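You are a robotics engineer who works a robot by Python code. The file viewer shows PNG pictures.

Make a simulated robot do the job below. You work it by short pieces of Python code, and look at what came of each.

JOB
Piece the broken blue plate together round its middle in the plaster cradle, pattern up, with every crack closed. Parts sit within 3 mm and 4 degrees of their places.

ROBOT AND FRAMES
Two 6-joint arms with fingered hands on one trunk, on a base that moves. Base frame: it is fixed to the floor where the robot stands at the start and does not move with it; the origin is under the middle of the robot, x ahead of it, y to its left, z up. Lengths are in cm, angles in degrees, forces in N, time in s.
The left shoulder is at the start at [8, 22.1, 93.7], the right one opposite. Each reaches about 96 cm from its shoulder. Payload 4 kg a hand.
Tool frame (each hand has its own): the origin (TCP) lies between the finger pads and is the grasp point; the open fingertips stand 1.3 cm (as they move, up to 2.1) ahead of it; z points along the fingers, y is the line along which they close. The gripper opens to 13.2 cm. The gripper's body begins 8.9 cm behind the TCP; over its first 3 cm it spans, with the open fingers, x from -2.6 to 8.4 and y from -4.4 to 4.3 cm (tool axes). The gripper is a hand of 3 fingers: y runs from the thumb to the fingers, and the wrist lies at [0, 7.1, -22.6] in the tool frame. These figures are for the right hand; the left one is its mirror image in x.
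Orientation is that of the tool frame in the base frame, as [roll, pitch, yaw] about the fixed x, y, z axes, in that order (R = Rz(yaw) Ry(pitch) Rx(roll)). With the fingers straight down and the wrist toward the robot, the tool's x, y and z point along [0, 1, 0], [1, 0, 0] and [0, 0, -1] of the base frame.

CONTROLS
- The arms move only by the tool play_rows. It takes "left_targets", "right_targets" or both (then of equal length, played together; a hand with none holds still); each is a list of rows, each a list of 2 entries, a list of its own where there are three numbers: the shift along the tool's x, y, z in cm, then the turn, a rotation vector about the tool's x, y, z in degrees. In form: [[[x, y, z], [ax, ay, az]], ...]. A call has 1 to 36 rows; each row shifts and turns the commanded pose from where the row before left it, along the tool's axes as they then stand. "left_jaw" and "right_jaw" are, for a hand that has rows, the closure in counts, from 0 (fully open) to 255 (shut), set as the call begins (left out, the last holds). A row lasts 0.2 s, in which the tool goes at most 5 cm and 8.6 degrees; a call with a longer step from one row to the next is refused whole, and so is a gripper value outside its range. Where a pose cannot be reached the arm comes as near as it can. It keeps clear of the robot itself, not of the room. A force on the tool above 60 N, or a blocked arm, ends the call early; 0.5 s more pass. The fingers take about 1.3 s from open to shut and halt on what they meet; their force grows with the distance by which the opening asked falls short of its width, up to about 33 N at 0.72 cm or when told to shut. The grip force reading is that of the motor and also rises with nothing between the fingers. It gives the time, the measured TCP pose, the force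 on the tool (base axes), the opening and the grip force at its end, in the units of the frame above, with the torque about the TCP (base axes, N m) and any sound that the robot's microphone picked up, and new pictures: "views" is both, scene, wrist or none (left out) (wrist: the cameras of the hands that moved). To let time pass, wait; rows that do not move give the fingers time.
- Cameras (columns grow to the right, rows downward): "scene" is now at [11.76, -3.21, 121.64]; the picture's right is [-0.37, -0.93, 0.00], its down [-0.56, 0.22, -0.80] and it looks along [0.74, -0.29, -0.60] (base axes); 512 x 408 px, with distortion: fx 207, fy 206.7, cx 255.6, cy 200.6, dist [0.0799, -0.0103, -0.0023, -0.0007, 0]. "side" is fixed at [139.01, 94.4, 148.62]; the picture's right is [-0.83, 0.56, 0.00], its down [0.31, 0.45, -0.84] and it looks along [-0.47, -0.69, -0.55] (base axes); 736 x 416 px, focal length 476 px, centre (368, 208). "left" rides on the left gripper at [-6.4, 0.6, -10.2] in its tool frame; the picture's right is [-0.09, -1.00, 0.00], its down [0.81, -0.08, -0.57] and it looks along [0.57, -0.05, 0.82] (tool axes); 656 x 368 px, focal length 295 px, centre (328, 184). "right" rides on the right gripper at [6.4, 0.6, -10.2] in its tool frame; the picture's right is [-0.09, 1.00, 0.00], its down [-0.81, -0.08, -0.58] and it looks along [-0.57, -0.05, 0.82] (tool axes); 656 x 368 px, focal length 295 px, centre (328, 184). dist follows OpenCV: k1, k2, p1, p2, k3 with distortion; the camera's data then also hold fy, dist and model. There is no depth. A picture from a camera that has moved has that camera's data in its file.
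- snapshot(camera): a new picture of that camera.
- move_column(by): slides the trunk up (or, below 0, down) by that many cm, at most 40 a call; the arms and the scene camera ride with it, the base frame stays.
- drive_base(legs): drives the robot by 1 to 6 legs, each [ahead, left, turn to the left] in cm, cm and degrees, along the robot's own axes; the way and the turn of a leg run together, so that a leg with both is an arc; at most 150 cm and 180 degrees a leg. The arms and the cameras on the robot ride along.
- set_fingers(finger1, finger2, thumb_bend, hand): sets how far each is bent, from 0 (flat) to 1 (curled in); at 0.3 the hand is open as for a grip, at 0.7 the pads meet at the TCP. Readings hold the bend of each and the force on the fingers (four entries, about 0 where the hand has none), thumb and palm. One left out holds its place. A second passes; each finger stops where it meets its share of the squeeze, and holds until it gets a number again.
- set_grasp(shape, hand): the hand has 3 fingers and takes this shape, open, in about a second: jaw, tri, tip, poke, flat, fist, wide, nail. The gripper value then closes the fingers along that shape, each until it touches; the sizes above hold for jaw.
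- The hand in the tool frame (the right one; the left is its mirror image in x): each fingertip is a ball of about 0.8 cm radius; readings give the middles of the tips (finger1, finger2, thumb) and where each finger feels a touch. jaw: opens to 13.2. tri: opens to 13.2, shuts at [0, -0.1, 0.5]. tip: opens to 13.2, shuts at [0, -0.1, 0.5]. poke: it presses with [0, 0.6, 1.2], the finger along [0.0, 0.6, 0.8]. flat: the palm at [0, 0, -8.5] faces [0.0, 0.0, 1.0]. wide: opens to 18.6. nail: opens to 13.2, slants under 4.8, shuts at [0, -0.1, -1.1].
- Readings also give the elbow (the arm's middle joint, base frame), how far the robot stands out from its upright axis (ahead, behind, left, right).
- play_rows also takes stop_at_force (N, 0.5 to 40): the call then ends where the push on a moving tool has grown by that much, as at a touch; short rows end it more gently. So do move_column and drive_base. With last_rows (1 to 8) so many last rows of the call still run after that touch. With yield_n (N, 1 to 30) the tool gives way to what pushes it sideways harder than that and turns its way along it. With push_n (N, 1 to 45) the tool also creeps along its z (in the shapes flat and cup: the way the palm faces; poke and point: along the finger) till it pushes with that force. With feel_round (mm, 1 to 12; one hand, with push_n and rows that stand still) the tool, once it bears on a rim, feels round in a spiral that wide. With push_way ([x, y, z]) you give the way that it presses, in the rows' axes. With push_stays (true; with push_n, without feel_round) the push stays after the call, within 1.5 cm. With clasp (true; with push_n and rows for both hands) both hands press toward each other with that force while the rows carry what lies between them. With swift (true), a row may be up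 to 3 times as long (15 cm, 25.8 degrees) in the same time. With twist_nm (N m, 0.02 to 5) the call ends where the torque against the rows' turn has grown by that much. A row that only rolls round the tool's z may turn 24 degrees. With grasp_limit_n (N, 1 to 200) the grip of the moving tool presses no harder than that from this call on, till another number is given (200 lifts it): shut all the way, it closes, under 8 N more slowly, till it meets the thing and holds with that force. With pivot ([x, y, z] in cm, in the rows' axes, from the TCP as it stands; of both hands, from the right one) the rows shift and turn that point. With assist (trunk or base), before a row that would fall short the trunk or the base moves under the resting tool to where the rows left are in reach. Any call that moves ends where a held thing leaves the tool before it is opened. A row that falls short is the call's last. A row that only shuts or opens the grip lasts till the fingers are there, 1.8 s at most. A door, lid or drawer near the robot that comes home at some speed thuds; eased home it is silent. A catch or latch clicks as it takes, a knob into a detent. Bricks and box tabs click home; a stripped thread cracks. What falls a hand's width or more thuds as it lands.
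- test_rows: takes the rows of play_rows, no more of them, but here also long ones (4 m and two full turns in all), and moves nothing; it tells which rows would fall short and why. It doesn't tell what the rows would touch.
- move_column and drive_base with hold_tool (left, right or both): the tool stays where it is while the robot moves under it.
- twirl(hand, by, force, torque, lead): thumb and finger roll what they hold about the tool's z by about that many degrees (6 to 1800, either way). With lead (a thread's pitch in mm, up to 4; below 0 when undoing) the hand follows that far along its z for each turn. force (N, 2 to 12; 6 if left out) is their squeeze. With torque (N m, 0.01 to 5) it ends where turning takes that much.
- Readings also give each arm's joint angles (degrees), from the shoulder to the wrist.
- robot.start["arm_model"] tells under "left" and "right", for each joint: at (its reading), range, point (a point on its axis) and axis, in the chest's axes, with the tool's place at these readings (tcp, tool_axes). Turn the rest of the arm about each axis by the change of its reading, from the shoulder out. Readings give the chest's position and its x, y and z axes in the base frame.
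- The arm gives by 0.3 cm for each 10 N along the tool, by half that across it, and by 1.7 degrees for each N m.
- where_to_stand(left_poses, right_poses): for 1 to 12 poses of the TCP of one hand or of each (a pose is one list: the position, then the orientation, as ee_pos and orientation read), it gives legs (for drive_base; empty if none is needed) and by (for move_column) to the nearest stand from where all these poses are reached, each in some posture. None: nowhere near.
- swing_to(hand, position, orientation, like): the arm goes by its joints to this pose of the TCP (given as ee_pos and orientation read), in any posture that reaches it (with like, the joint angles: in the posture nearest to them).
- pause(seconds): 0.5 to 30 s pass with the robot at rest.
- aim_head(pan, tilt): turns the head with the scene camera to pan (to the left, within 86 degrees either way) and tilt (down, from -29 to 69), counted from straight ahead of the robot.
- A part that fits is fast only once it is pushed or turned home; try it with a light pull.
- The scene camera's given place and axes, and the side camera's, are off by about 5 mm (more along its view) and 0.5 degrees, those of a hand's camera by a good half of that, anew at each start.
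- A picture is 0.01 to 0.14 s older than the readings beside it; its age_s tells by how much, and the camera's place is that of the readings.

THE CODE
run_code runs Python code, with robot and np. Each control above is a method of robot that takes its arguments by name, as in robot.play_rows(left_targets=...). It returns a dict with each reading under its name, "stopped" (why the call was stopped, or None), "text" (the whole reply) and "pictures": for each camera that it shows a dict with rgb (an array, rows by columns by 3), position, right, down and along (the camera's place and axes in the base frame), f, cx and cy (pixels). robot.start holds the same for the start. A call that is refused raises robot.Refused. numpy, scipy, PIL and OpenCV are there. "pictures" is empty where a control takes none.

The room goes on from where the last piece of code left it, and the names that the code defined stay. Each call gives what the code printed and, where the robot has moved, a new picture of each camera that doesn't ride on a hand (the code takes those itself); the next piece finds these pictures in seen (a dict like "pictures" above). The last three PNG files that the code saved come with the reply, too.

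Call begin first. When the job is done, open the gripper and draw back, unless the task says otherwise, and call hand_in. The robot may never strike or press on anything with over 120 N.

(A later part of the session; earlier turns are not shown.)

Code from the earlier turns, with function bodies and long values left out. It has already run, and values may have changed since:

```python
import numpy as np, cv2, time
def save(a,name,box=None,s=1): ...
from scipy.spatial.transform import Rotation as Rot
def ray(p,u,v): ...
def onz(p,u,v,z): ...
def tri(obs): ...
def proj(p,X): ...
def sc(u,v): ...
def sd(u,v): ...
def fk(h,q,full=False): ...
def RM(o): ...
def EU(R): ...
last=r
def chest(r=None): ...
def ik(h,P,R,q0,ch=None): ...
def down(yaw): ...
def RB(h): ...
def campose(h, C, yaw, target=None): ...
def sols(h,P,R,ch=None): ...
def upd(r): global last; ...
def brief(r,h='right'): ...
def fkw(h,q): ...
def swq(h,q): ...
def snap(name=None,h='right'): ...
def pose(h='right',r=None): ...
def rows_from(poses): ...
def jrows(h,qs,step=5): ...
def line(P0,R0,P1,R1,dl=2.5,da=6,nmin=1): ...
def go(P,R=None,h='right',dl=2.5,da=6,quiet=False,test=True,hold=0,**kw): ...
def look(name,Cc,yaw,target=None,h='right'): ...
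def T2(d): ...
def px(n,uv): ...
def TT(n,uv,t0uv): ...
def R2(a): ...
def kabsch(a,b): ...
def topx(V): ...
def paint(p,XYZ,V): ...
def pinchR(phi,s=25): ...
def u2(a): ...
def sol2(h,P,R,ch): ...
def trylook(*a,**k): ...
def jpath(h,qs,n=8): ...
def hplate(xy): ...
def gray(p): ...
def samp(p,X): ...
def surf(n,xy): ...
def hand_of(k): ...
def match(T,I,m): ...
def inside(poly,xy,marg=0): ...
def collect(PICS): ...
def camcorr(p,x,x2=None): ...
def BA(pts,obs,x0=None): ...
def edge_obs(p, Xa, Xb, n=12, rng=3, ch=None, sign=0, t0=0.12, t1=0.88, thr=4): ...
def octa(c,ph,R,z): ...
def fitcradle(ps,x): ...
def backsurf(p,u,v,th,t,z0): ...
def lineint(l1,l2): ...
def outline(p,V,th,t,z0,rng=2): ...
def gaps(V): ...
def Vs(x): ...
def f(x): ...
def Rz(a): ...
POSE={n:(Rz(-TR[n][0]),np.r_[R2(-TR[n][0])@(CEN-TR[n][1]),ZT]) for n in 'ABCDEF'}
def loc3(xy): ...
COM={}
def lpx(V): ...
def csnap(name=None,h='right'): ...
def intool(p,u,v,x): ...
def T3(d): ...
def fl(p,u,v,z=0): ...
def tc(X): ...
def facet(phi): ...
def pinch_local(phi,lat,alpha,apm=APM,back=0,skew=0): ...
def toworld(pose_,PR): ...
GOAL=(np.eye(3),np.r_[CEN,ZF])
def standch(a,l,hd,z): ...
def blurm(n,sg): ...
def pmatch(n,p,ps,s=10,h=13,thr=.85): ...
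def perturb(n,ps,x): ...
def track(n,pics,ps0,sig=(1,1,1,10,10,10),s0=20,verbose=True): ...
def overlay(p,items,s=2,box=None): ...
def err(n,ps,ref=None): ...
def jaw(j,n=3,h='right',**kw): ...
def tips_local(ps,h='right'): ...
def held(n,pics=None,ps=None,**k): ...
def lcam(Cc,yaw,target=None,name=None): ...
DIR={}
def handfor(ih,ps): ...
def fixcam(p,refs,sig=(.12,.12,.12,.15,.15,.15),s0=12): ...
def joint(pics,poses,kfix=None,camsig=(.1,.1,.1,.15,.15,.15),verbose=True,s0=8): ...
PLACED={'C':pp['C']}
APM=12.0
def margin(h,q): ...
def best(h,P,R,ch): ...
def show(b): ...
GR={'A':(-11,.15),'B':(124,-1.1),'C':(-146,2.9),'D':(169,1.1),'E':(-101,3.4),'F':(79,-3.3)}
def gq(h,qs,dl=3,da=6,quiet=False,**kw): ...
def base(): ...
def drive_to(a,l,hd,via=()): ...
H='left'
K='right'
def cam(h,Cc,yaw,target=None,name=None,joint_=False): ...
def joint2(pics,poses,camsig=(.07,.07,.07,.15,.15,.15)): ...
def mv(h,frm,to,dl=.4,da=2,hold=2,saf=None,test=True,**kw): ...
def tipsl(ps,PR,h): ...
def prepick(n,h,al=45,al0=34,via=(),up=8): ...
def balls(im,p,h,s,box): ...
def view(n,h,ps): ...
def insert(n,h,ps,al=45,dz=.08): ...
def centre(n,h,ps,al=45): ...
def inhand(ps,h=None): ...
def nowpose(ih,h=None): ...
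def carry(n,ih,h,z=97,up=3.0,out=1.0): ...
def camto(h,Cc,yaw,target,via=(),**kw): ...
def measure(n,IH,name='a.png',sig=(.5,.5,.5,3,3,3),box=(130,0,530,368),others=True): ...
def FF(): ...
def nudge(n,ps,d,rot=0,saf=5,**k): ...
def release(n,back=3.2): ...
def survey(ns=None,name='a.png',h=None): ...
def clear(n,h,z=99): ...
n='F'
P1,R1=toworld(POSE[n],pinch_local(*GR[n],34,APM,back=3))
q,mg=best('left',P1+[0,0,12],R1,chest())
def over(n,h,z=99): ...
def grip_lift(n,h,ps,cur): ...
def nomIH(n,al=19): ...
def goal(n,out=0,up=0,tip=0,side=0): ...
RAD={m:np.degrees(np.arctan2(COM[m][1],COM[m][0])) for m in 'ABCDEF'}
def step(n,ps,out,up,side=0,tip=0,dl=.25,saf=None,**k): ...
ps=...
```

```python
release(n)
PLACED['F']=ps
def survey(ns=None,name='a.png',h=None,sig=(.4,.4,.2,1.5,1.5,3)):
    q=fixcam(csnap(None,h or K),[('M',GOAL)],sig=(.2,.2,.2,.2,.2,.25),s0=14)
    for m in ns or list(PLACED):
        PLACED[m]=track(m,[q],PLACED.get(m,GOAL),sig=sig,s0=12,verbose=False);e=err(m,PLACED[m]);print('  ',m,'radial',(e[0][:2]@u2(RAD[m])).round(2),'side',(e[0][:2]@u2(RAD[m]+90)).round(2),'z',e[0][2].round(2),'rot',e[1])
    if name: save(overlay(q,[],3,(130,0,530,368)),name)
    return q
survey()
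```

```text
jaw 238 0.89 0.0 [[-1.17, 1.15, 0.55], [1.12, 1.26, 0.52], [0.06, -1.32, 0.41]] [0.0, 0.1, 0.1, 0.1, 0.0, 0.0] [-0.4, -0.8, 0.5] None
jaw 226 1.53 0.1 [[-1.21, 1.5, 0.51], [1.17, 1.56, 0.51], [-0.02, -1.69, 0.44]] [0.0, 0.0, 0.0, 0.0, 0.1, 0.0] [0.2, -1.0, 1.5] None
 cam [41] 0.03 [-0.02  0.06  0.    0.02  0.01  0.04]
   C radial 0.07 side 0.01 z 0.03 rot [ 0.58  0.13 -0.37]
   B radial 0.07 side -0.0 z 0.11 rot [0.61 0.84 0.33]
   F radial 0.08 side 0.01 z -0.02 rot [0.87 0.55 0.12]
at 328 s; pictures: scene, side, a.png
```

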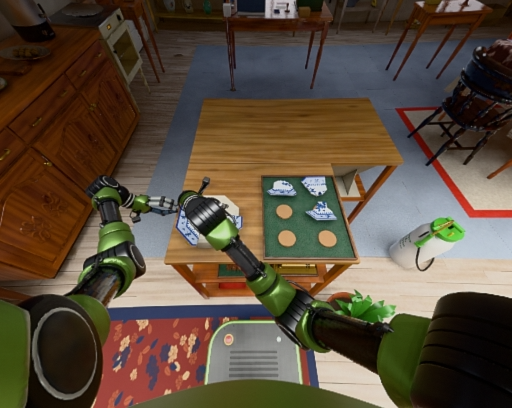

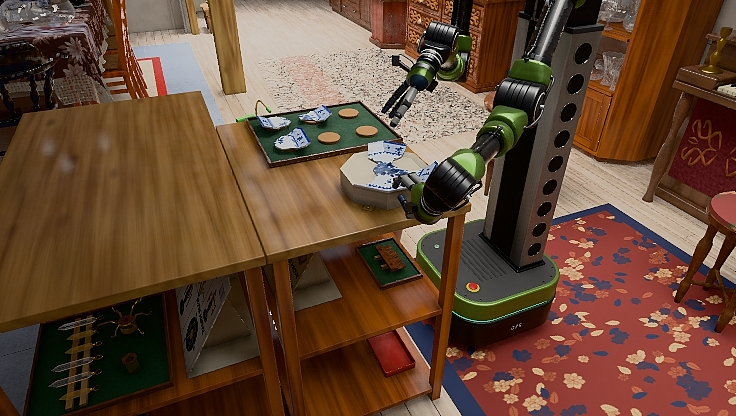

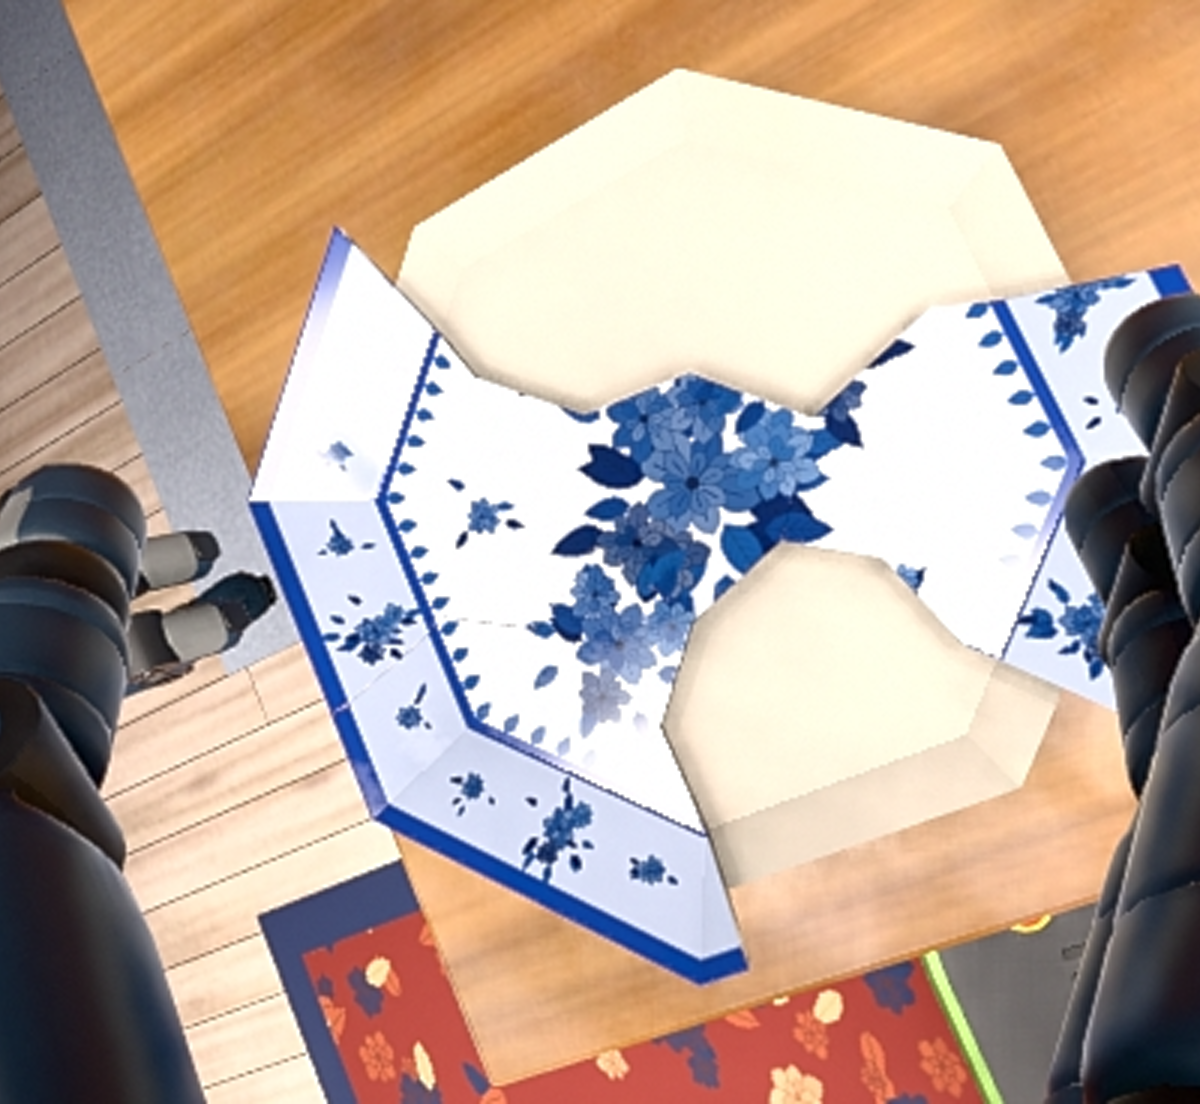

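```python
clear(n,'left',z=97)
n='E';H='right';K='left';GR['E']=(-101,3.1)
go(pose()[0]+[0,-12,2],pose()[1],quiet=True)
P1,R1=toworld(POSE[n],pinch_local(*GR[n],22,APM,back=3));q,mg=best('right',np.r_[P1[:2],101],R1,chest());print(q,mg)
jpath('right',[last['right_joint angles'],q],6)
```

```text
Traceback (most recent call last):
  File "code75", line 2, in <module>
    clear(n,'left',z=97)
    ~~~~~^^^^^^^^^^^^^^^
  File "code62", line 3, in clear
    ph=PH+22.5+45*facet(GR[n][0]);P,R=pose(h);go(P+np.r_[1.5*u2(ph),3],R,h,dl=1,quiet=True);P,R=pose(h);go([P[0],P[1],z],R,h,dl=1.5,quiet=True)
                                                                                                        ~~^^^^^^^^^^^^^^^^^^^^^^^^^^^^^^^^^^^^^
  File "code13", line 12, in go
    if 'every row is in reach' not in tt: raise RuntimeError(tt)
                                          ^^^^^^^^^^^^^^^^^^^^^^
RuntimeError: left hand would fall short: row 4 (row 4: joint 5 at its end (1 is at the shoulder); short by 0.4 cm and 0.0 degrees; the last pose is in reach with the trunk moved by 5.0 cm; with assist the robot looks for a place from which the rows are in reach)
left fingertips at the last pose, as now bent (base frame): [[77.6, 19.7, 98.3], [80.0, 19.3, 98.3], [79.0, 20.5, 95.2]]
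at 330 s; pictures: scene, side
```

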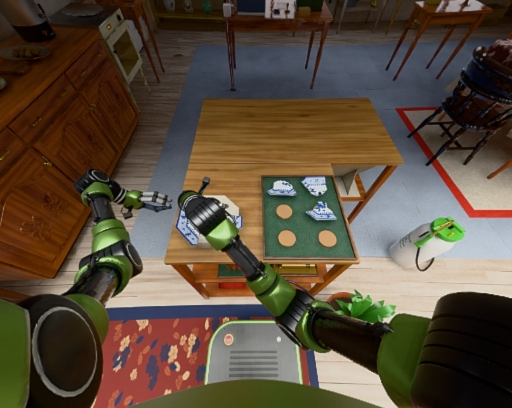

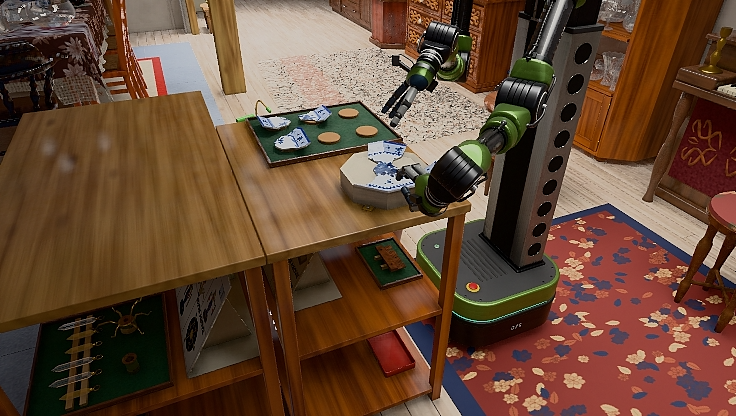

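```python
P,R=pose('left');go([P[0],P[1]+5,100],pinchR(100,10),'left',dl=1.5,da=4)
n='E';H='right';K='left';GR['E']=(-101,3.1)
go(pose()[0]+[0,-12,2],pose()[1],quiet=True)
P1,R1=toworld(POSE[n],pinch_local(*GR[n],22,APM,back=3));q,mg=best('right',np.r_[P1[:2],101],R1,chest());print(q,mg)
jpath('right',[last['right_joint angles'],q],6)
```

```text
t 331.6 stopped None | pos [79.01, 25.36, 99.91] [100.3, 0.2, 9.9] F [0.2, 0.5, -0.5] w 1.54 gf 0.1 q [41.9, 28.3, 0.0, 76.9, 41.0, -115.2, -96.5]
[ -18.45    1.3     0.    124.02  -25.77 -109.12   49.26] 5.875904231332058
  tcp [ 71.  -7. 103.] elb [ 28. -22. 100.] wr [ 54. -10. 120.]
  tcp [ 71. -14. 103.] elb [ 28. -23. 100.] wr [ 54. -12. 119.]
  tcp [ 71. -20. 102.] elb [ 27. -23. 100.] wr [ 55. -14. 118.]
  tcp [ 70. -25. 102.] elb [ 27. -24. 100.] wr [ 55. -16. 118.]
  tcp [ 69. -29. 102.] elb [ 26. -24. 100.] wr [ 55. -18. 117.]
  tcp [ 67. -33. 102.] elb [ 25. -25.  99.] wr [ 54. -19. 117.]
  tcp [ 65. -36. 101.] elb [ 24. -25.  99.] wr [ 54. -21. 116.]
at 333 s; pictures: scene, side
```

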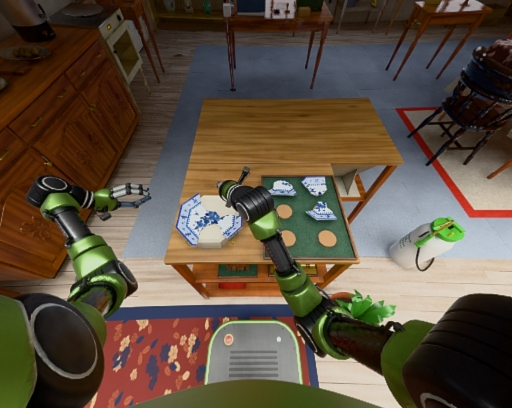

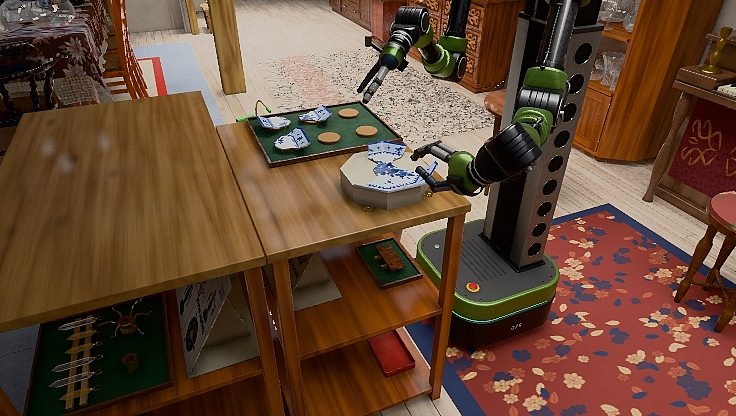

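```python
gq('right',[q],right_jaw=226)
psp=prepick(n,'right',al0=32,up=7)
```

```text
t 338.0 stopped None | pos [65.01, -35.85, 101.09] [111.9, 0.0, 36.1] F [-0.2, -0.2, 1.4] w 1.54 gf 0.0 q [-18.6, 1.1, 0.0, 124.0, -25.9, -108.8, 49.6]
path min z 94.12027713539229
t 339.1 stopped None | pos [64.99, -35.93, 94.38] [122.1, 0.1, 36.4] F [0.4, -0.5, -0.2] w 1.54 gf 0.0 q [-14.5, 0.6, 0.0, 117.6, -15.8, -107.6, 51.1]
t 341.2 stopped None | pos [65.13, -36.05, 87.55] [135.1, 0.2, 36.2] F [-0.2, 0.7, 0.0] w 1.54 gf 0.0 q [-8.8, 2.7, 0.0, 108.4, -4.2, -108.1, 50.3]
 track E pts [19] med px 0.07 dx [ 0.08 -0.07 -0.19  0.17 -0.05  0.01]
1.54
at 341 s; pictures: scene, side, a.png
```

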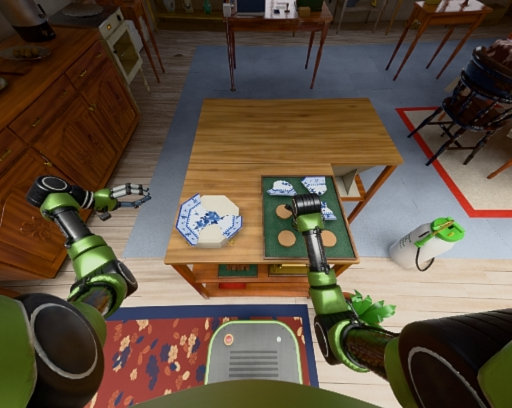

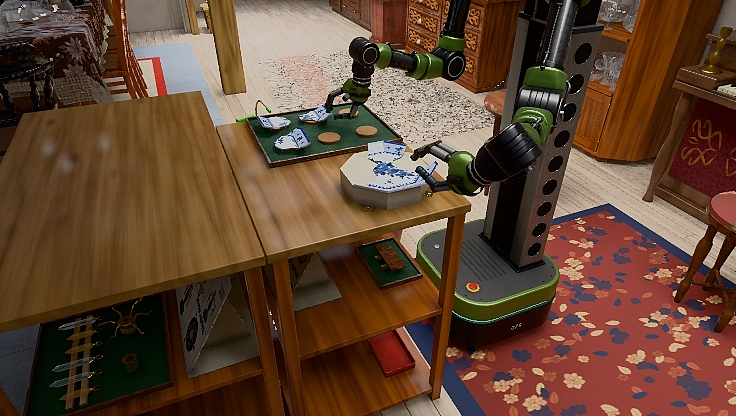

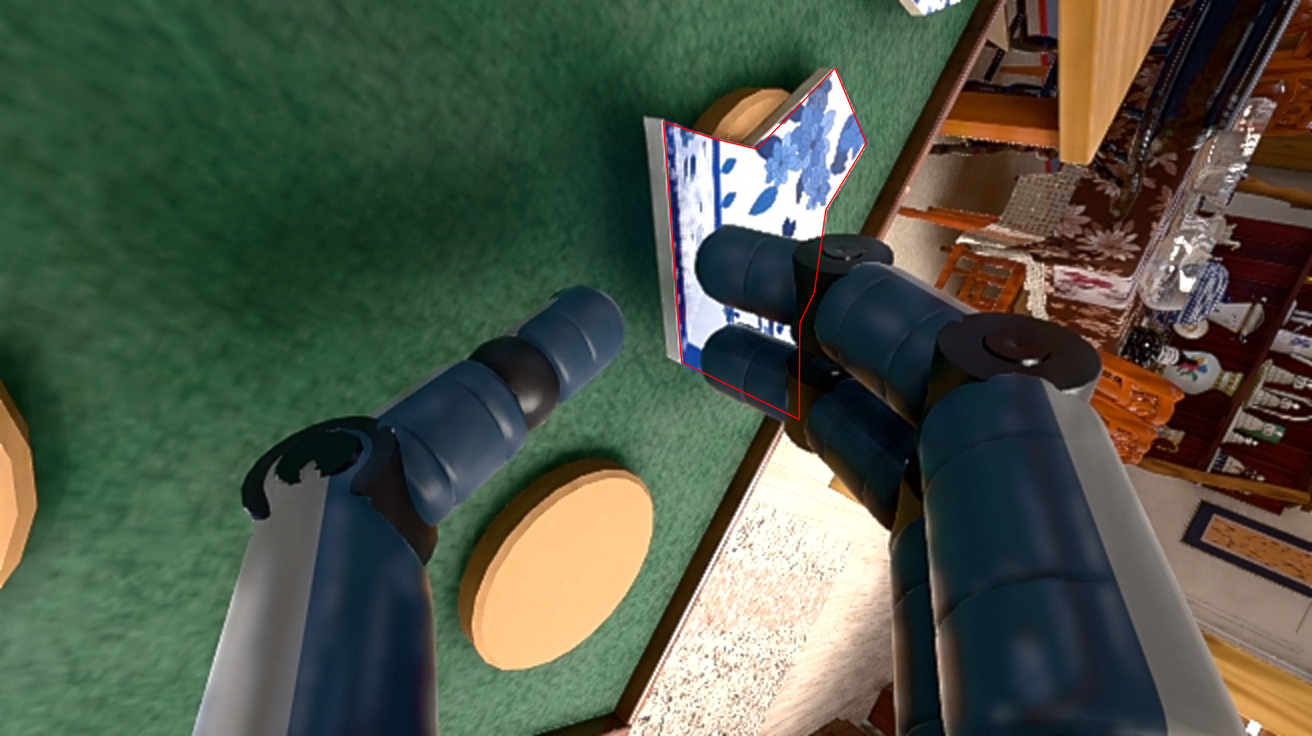

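```python
cur=insert(n,'right',psp,dz=.15)
psp,cur=centre(n,'right',psp)
```

```text
mv [65.29, -36.3, 87.04] F [-0.11, 0.14, -0.18] fing [0.0, 0.0, 0.1, 0.0, 0.0, 0.0] None
 tips ap [13.21 13.19 15.49] off [ 1.59  1.63 -1.36]
 mv [65.98, -37.38, 86.38] F [0.16, 0.3, 0.06] fing [0.0, 0.1, 0.1, 0.0, 0.1, 0.1] None
 tips ap [11.93 11.91 14.21] off [ 1.57  1.61 -1.38]
 mv [66.66, -38.16, 85.71] F [0.82, 0.38, -0.22] fing [0.0, 0.0, 0.0, 0.1, 0.0, 0.0] None
 tips ap [10.89 10.89 13.18] off [ 1.43  1.47 -1.52]
 track E pts [9] med px 0.06 dx [-0.08  0.06  0.03  0.04  0.28 -0.11]
 tips ap [10.81 10.8  13.09] off [ 1.44  1.47 -1.52]
 centre by [-0.04  0.02  0.11]
 mv [66.63, -38.19, 85.9] F [-0.26, -0.1, -0.15] fing [0.1, 0.0, 0.0, 0.0, 0.0, 0.0] None
at 346 s; pictures: scene, side, a.png
```

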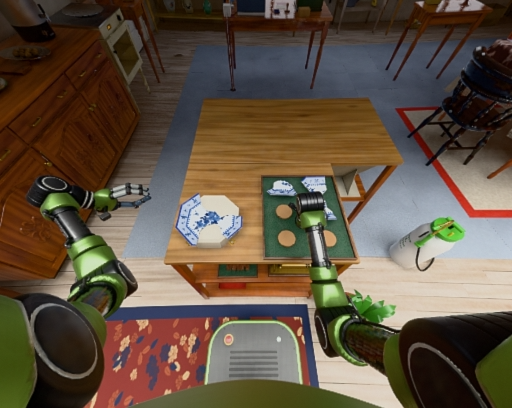

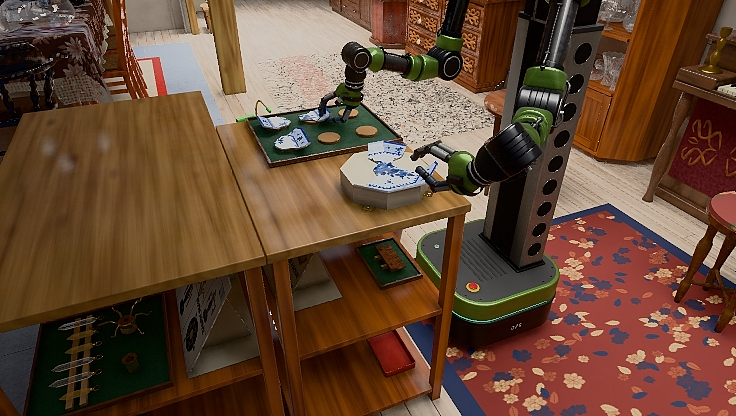

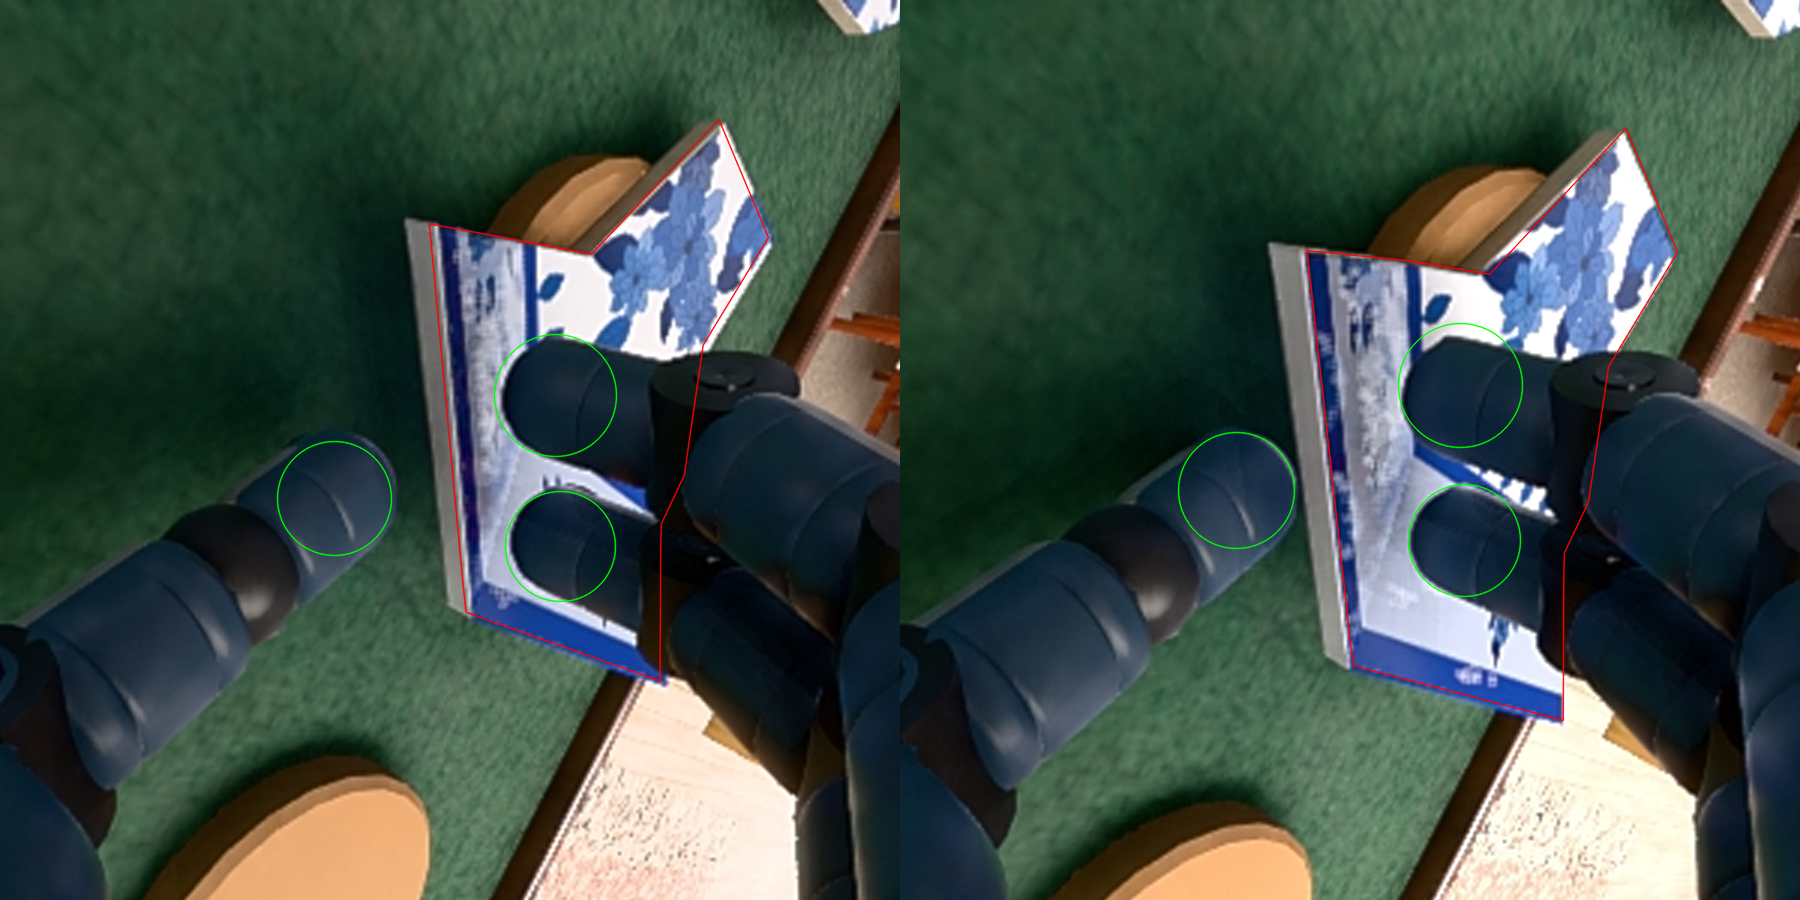

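```python
IH=grip_lift(n,'right',psp,cur)
```

```text
jaw 255 0.41 7.1 [[1.26, 0.78, 0.56], [-1.21, 0.79, 0.58], [-0.02, -1.17, 0.38]] [2.0, 4.6, 0.0, 0.0, 5.8, 0.1] [0.3, -1.1, 0.8] None
[[1.22, 0.14, 0.67], [-1.08, 0.25, 0.73], [0.01, -0.51, 0.2]]
 mv [66.59, -38.1, 86.88] F [0.25, -0.38, -0.21] fing [3.6, 4.5, 0.1, 0.0, 8.3, 0.1] None
 mv [66.66, -38.1, 88.1] F [0.1, 0.12, -1.31] fing [7.4, 7.4, 0.1, 0.0, 15.6, 0.1] None
 mv [66.56, -38.02, 89.62] F [0.17, 0.12, -0.87] fing [6.9, 7.2, 0.0, 0.1, 15.0, 0.0] None
[[1.22, 0.14, 0.29], [-1.04, 0.14, 0.38], [0.03, -0.33, 0.4]] 0.32
at 353 s; pictures: scene, side, a.png
```

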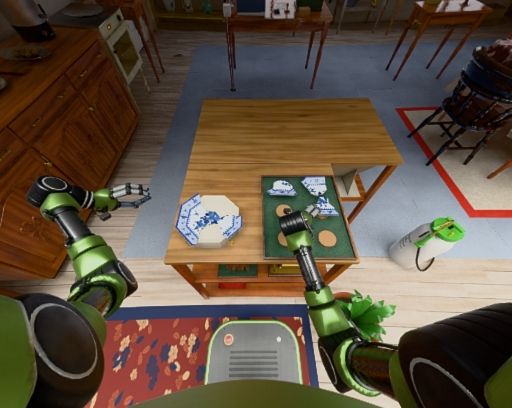

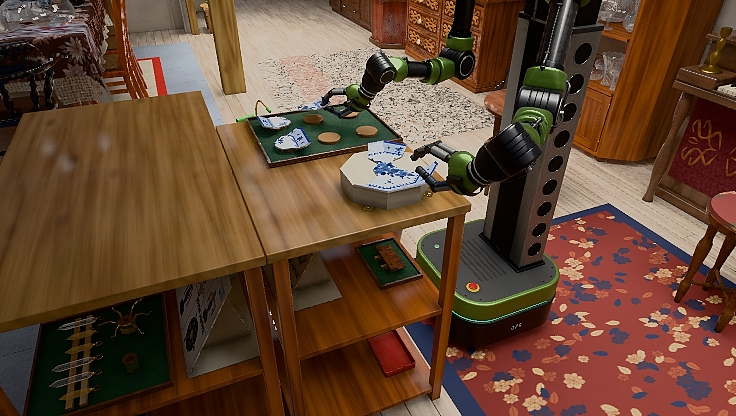

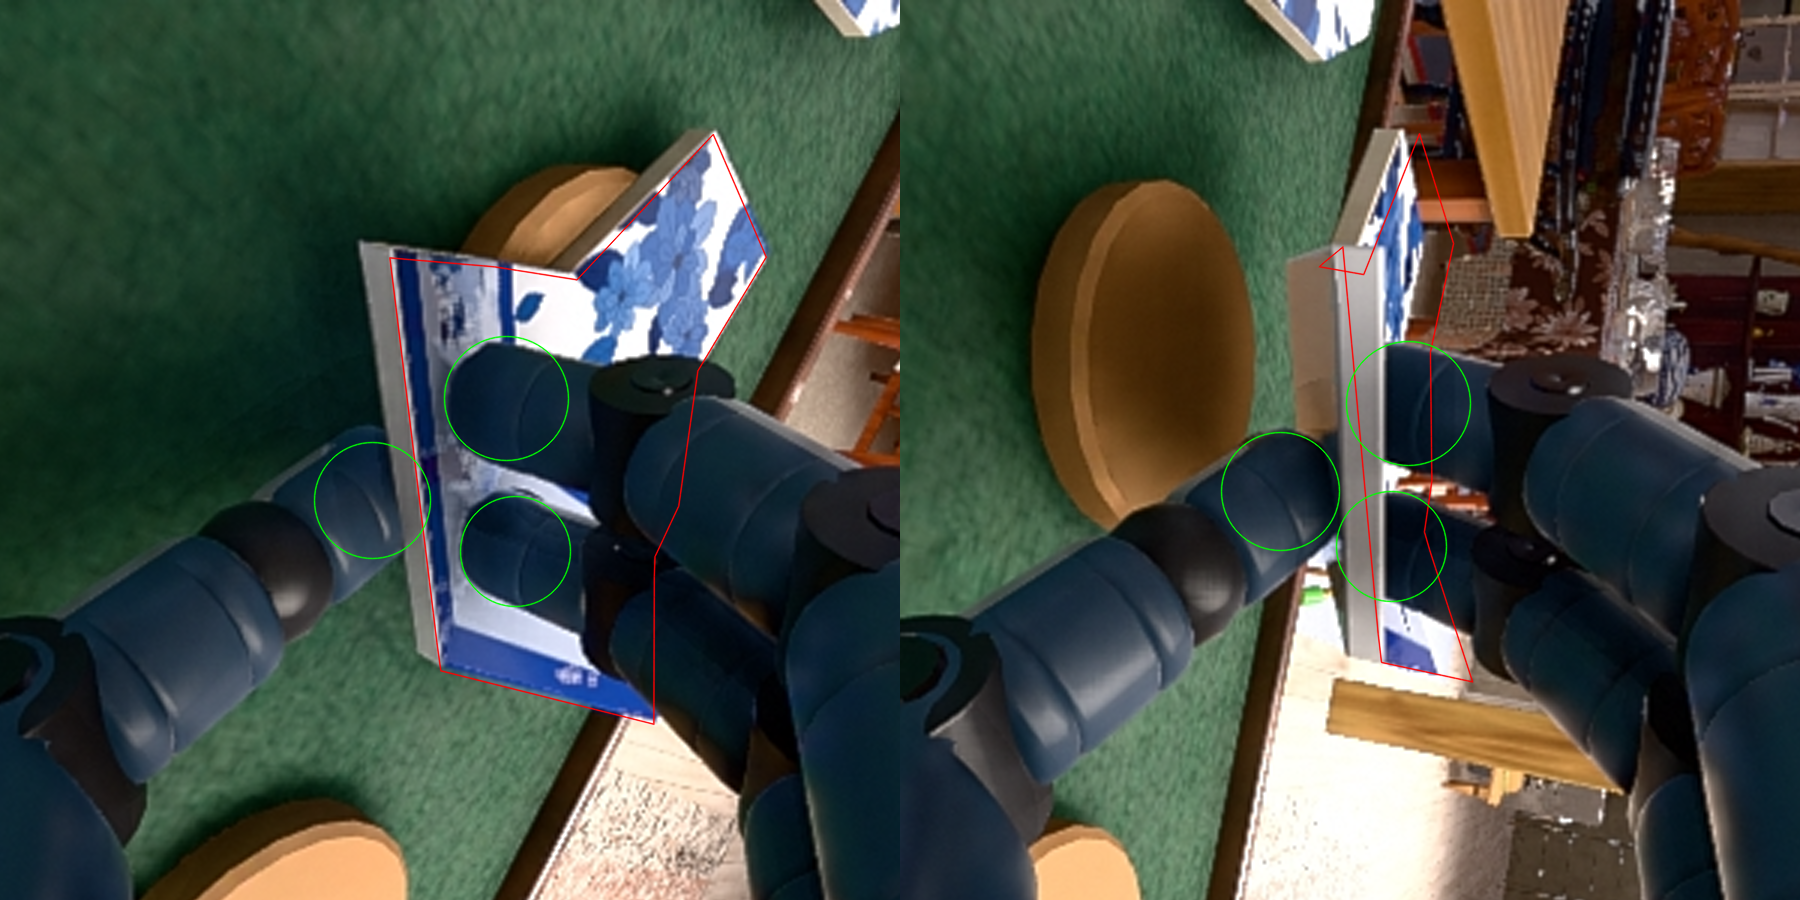

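```python
IH=nomIH(n)
P,R=pose();go([P[0],P[1],97],R,dl=1,quiet=True)
go([72,-26,98],pinchR(190,19),dl=1.5,da=3)
carry(n,IH,'right',z=97,up=3.5)
for yaw in (-150,-165,-180):
    P_,R_=campose('left',np.array([68,5,113.]),yaw,(73,0,87));b=best('left',P_,R_,chest());print(yaw,P_,show(b))
    if yaw==-165: jpath('left',[last['left_joint angles'],b[0]],6)
```

```text
t 360.0 stopped None | pos [72.03, -25.99, 98.08] [108.8, -0.1, 99.8] F [-0.1, -0.3, -2.0] w 0.26 gf 15.7 q [-5.0, -3.4, 0.0, 121.3, 8.2, -87.6, -13.8]
t 367.3 stopped None | pos [74.09, -9.12, 91.69] [108.6, 0.2, 169.7] F [-0.1, -0.8, -1.7] w 0.26 gf 15.8 q [-8.6, 19.9, 0.0, 80.6, 31.2, -94.6, -78.0]
[7.2, 7.2, 0.0, 0.0, 15.3, 0.0]
-150 [ 70.75   3.04 101.24] [-18, -6, 135, -6, -66, 143]
-165 [ 70.81   2.9  101.28] [-11, -9, 136, 14, -64, 121]
  tcp [ 79.  25. 100.] elb [ 46.  28. 106.] wr [ 75.  46. 111.]
  tcp [85. 20. 98.] elb [ 44.  24. 103.] wr [ 75.  37. 111.]
  tcp [88. 16. 97.] elb [ 41.  21. 102.] wr [ 74.  28. 111.]
  tcp [88. 14. 98.] elb [ 38.  18. 100.] wr [ 70.  21. 112.]
  tcp [84. 12. 99.] elb [34. 17. 99.] wr [ 65.  15. 113.]
  tcp [ 78.   8. 100.] elb [30. 17. 99.] wr [ 60.  10. 115.]
  tcp [ 71.   3. 101.] elb [26. 18. 99.] wr [ 53.   7. 117.]
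-180 [ 70.83   2.75 101.31] [-3, -10, 136, 33, -70, 100]
at 367 s; pictures: scene, side
```

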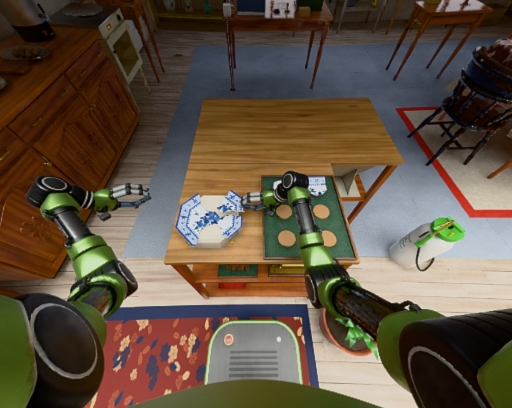

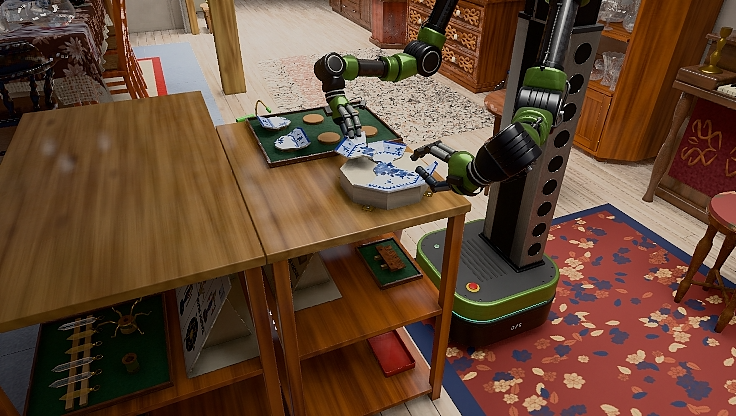

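```python
P_,R_=campose('left',np.array([69,5,114.]),-170,(73,0,87));q,mg=best('left',P_,R_,chest())
qm=(np.array(last['left_joint angles'])+q)/2+np.array([0,3,0,6,0,0,0]);jpath('left',[last['left_joint angles'],qm,q],3)
gq('left',[qm,q]);jaw(0,n=5,h='left')
ps=measure(n,IH,sig=(.7,.7,.7,6,6,4))
```

```text
tcp [ 79.  25. 100.] elb [ 46.  28. 106.] wr [ 75.  46. 111.]
  tcp [ 85.  20. 101.] elb [ 45.  25. 104.] wr [ 76.  38. 113.]
  tcp [ 89.  17. 103.] elb [ 43.  21. 102.] wr [ 74.  29. 116.]
  tcp [ 89.  14. 107.] elb [ 41.  19. 101.] wr [ 70.  22. 118.]
  tcp [ 89.  14. 107.] elb [ 41.  19. 101.] wr [ 70.  22. 118.]
  tcp [ 85.  11. 105.] elb [ 36.  17. 100.] wr [ 66.  16. 118.]
  tcp [ 79.   8. 103.] elb [32. 17. 99.] wr [ 60.  12. 118.]
  tcp [ 71.   3. 102.] elb [27. 18. 99.] wr [ 55.   9. 118.]
t 375.8 stopped None | pos [71.58, 2.97, 102.44] [-167.8, 39.3, -157.3] F [0.9, 0.7, 0.2] w 1.54 gf 0.0 q [-7.1, -6.7, 0.0, 136.3, 21.5, -70.9, 115.2]
jaw 0 13.12 0.1 [[-1.22, 7.38, 0.54], [1.09, 7.44, 0.47], [0.0, -7.5, 0.34]] [0.1, 0.0, 0.0, 0.1, 0.0, 0.1] [-0.2, -0.1, 0.9] None
 cam [41] 0.08 [-0.07  0.02  0.16  0.01  0.   -0.07]
 track E pts [42] med px 0.08 dx [-0.25 -0.1  -0.59 -1.39  4.51  1.34]
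 ERR E [ 0.01 -1.05  3.13] [-1.02  4.25  1.6 ]
   placed C [-0.03 -0.06  0.07] [ 0.56  0.14 -0.36]
   placed B [-0.02  0.06  0.1 ] [0.61 0.83 0.29]
   placed F [ 0.04  0.06 -0.02] [0.86 0.54 0.24]
at 378 s; pictures: scene, side, a.png
```

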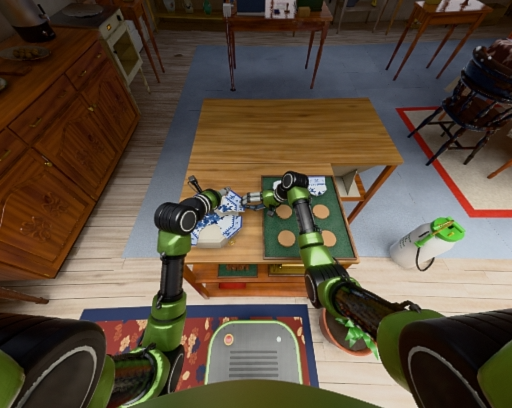

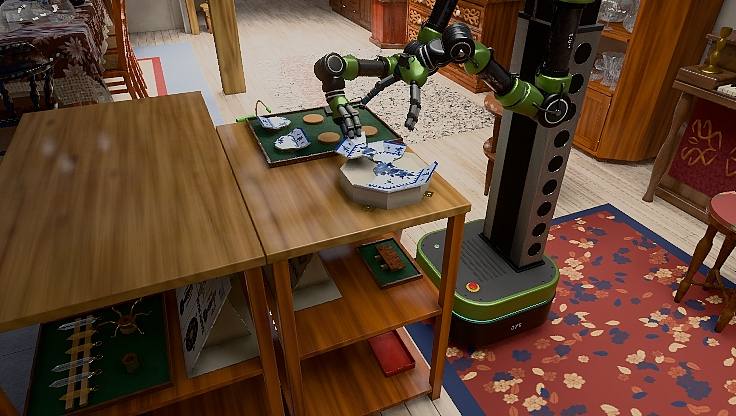

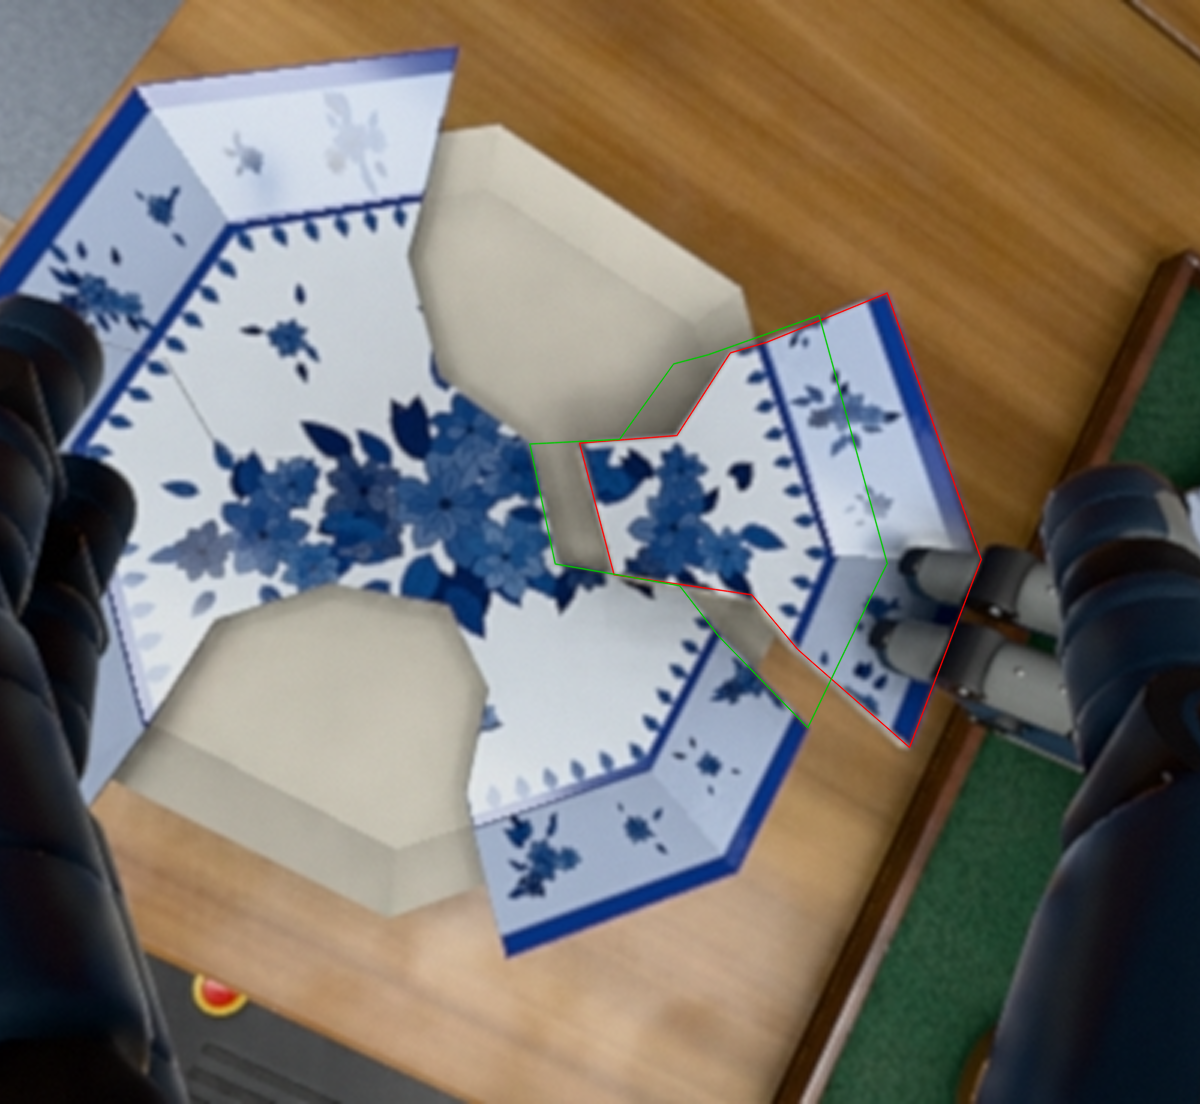

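```python
ps=step(n,ps,.5,1.1,.25,dl=.4,others=False,name=None)
ps=step(n,ps,.3,.45,.15,saf=4,others=False,name=None)
ps=step(n,ps,.1,.2,.06,saf=4)
```

```text
step 0.5 1.1 0.25 F [ 0.12 -0.05 -0.94] fing [7.5, 7.6, 0.0, 0.0, 16.0, 0.1] None
 cam [41] 0.08 [-0.07  0.02  0.16  0.01  0.   -0.06]
 track E pts [37] med px 0.07 dx [ 0.05 -0.02  0.1   0.77  0.62  0.21]
 ERR E [ 0.37 -0.45  1.04] [0.56 0.74 0.06]
step 0.3 0.45 0.15 F [-0.16  0.33 -1.15] fing [7.5, 7.5, 0.1, 0.0, 16.0, 0.0] None
 cam [41] 0.08 [-0.07  0.02  0.15  0.01  0.   -0.06]
 track E pts [38] med px 0.07 dx [-0.15  0.14  0.06  0.42  0.1   0.17]
 ERR E [ 0.31 -0.25  0.47] [0.74 0.17 0.12]
step 0.1 0.2 0.06 F [-0.06  0.09 -0.98] fing [7.6, 7.6, 0.1, 0.0, 16.1, 0.0] None
 cam [41] 0.08 [-0.07  0.02  0.15  0.01  0.   -0.06]
 track E pts [40] med px 0.08 dx [ 0.06 -0.02 -0.02 -0.82 -0.35 -0.04]
 ERR E [ 0.12 -0.11  0.23] [-0.68 -0.56  0.04]
   placed C [-0.02 -0.06  0.08] [ 0.56  0.14 -0.34]
   placed B [-0.02  0.06  0.1 ] [0.61 0.83 0.29]
   placed F [ 0.03  0.06 -0.02] [0.85 0.54 0.26]
at 384 s; pictures: scene, side, a.png
```

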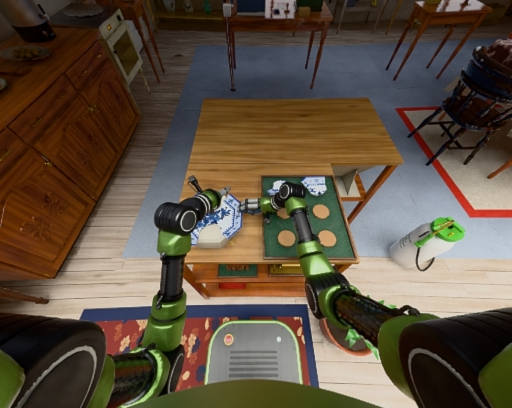

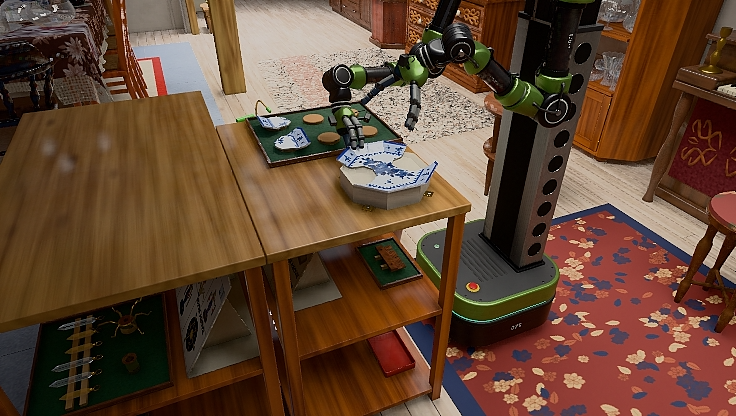

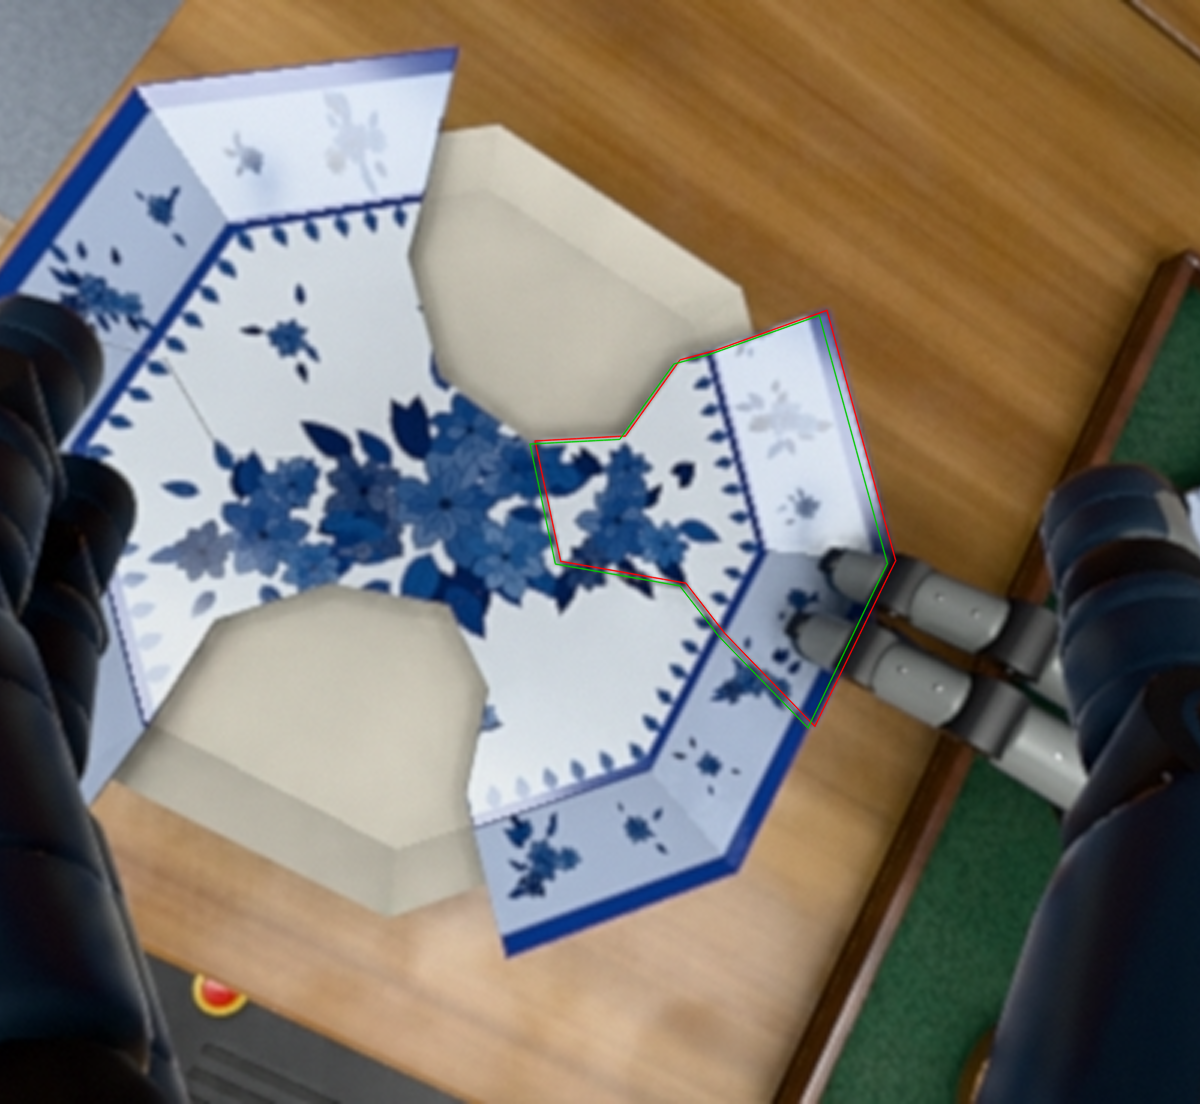

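```python
ps=step(n,ps,0,.1,0,saf=4,name=None,others=False)
for i in range(3):
    if FF()[2]>-.2: break
    ps=nudge(n,ps,[0,0,-.08],name=None,others=False)
```

```text
step 0 0.1 0 F [ 0.5  -0.25 -1.16] fing [7.7, 7.5, 0.0, 0.0, 16.0, 0.0] None
 cam [41] 0.08 [-0.07  0.02  0.16  0.01  0.01 -0.05]
 track E pts [40] med px 0.08 dx [ 0.05 -0.03 -0.06  0.32  0.16 -0.5 ]
 ERR E [-0.01 -0.06  0.1 ] [ 0.01  0.33 -0.24]
nudge [ 0.    0.   -0.08] 0 F [ 0.2  -0.48 -0.33] [7.6, 7.6, 0.0, 0.1, 15.9, 0.0] None
 cam [41] 0.07 [-0.07  0.03  0.16  0.01  0.   -0.06]
 track E pts [40] med px 0.09 dx [ 0.01 -0.01  0.04  0.1   0.08 -0.01]
 ERR E [-0.01 -0.05  0.04] [ 0.11  0.42 -0.25]
nudge [ 0.    0.   -0.08] 0 F [ 0.04 -0.39  1.17] [8.1, 8.4, 0.0, 0.1, 15.1, 0.1] None
 cam [41] 0.08 [-0.07  0.02  0.16  0.01  0.   -0.06]
 track E pts [39] med px 0.06 dx [-0.01  0.01  0.03  0.64  0.1   0.23]
 ERR E [-0.01 -0.04  0.05] [ 0.84  0.5  -0.11]
at 387 s; pictures: scene, side
```

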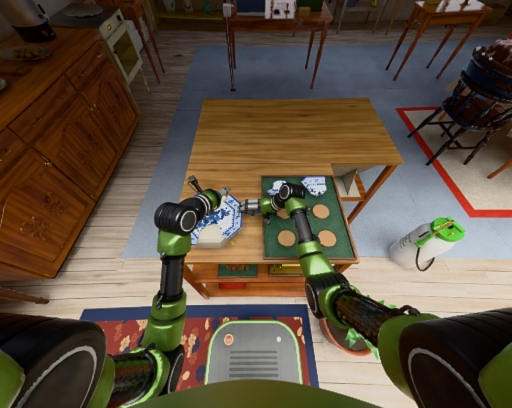

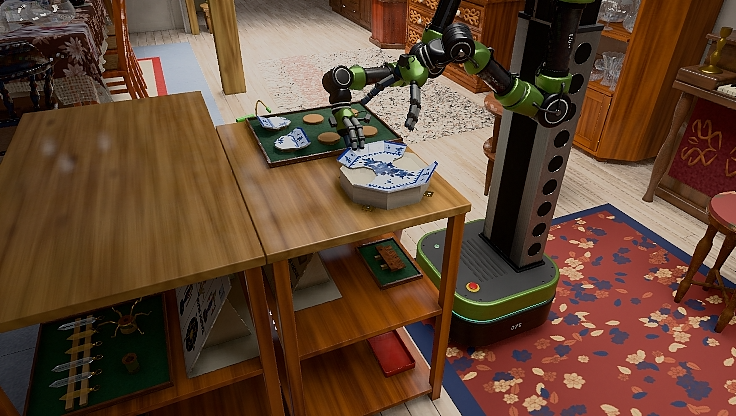

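```python
release(n)
PLACED['E']=ps;survey()
```

```text
jaw 238 0.56 0.0 [[1.18, 0.93, 0.43], [-1.2, 0.8, 0.58], [0.08, -1.16, 0.43]] [0.2, 0.3, 0.1, 0.1, 0.7, 0.0] [-0.2, 0.0, -0.9] None
jaw 226 1.43 0.1 [[1.12, 1.52, 0.4], [-1.18, 1.46, 0.49], [0.03, -1.64, 0.37]] [0.0, 0.0, 0.0, 0.1, 0.0, 0.1] [-0.2, -0.9, 1.2] None
 cam [41] 0.08 [-0.07  0.02  0.16  0.01  0.01 -0.05]
   C radial 0.06 side -0.05 z 0.1 rot [ 0.07  1.12 -0.64]
   B radial 0.09 side -0.03 z -0.1 rot [ 0.55 -1.15  0.2 ]
   F radial 0.07 side 0.01 z -0.02 rot [0.61 0.39 0.2 ]
   E radial 0.03 side -0.02 z 0.02 rot [ 0.08  0.59 -0.14]
at 391 s; pictures: scene, side, a.png
```

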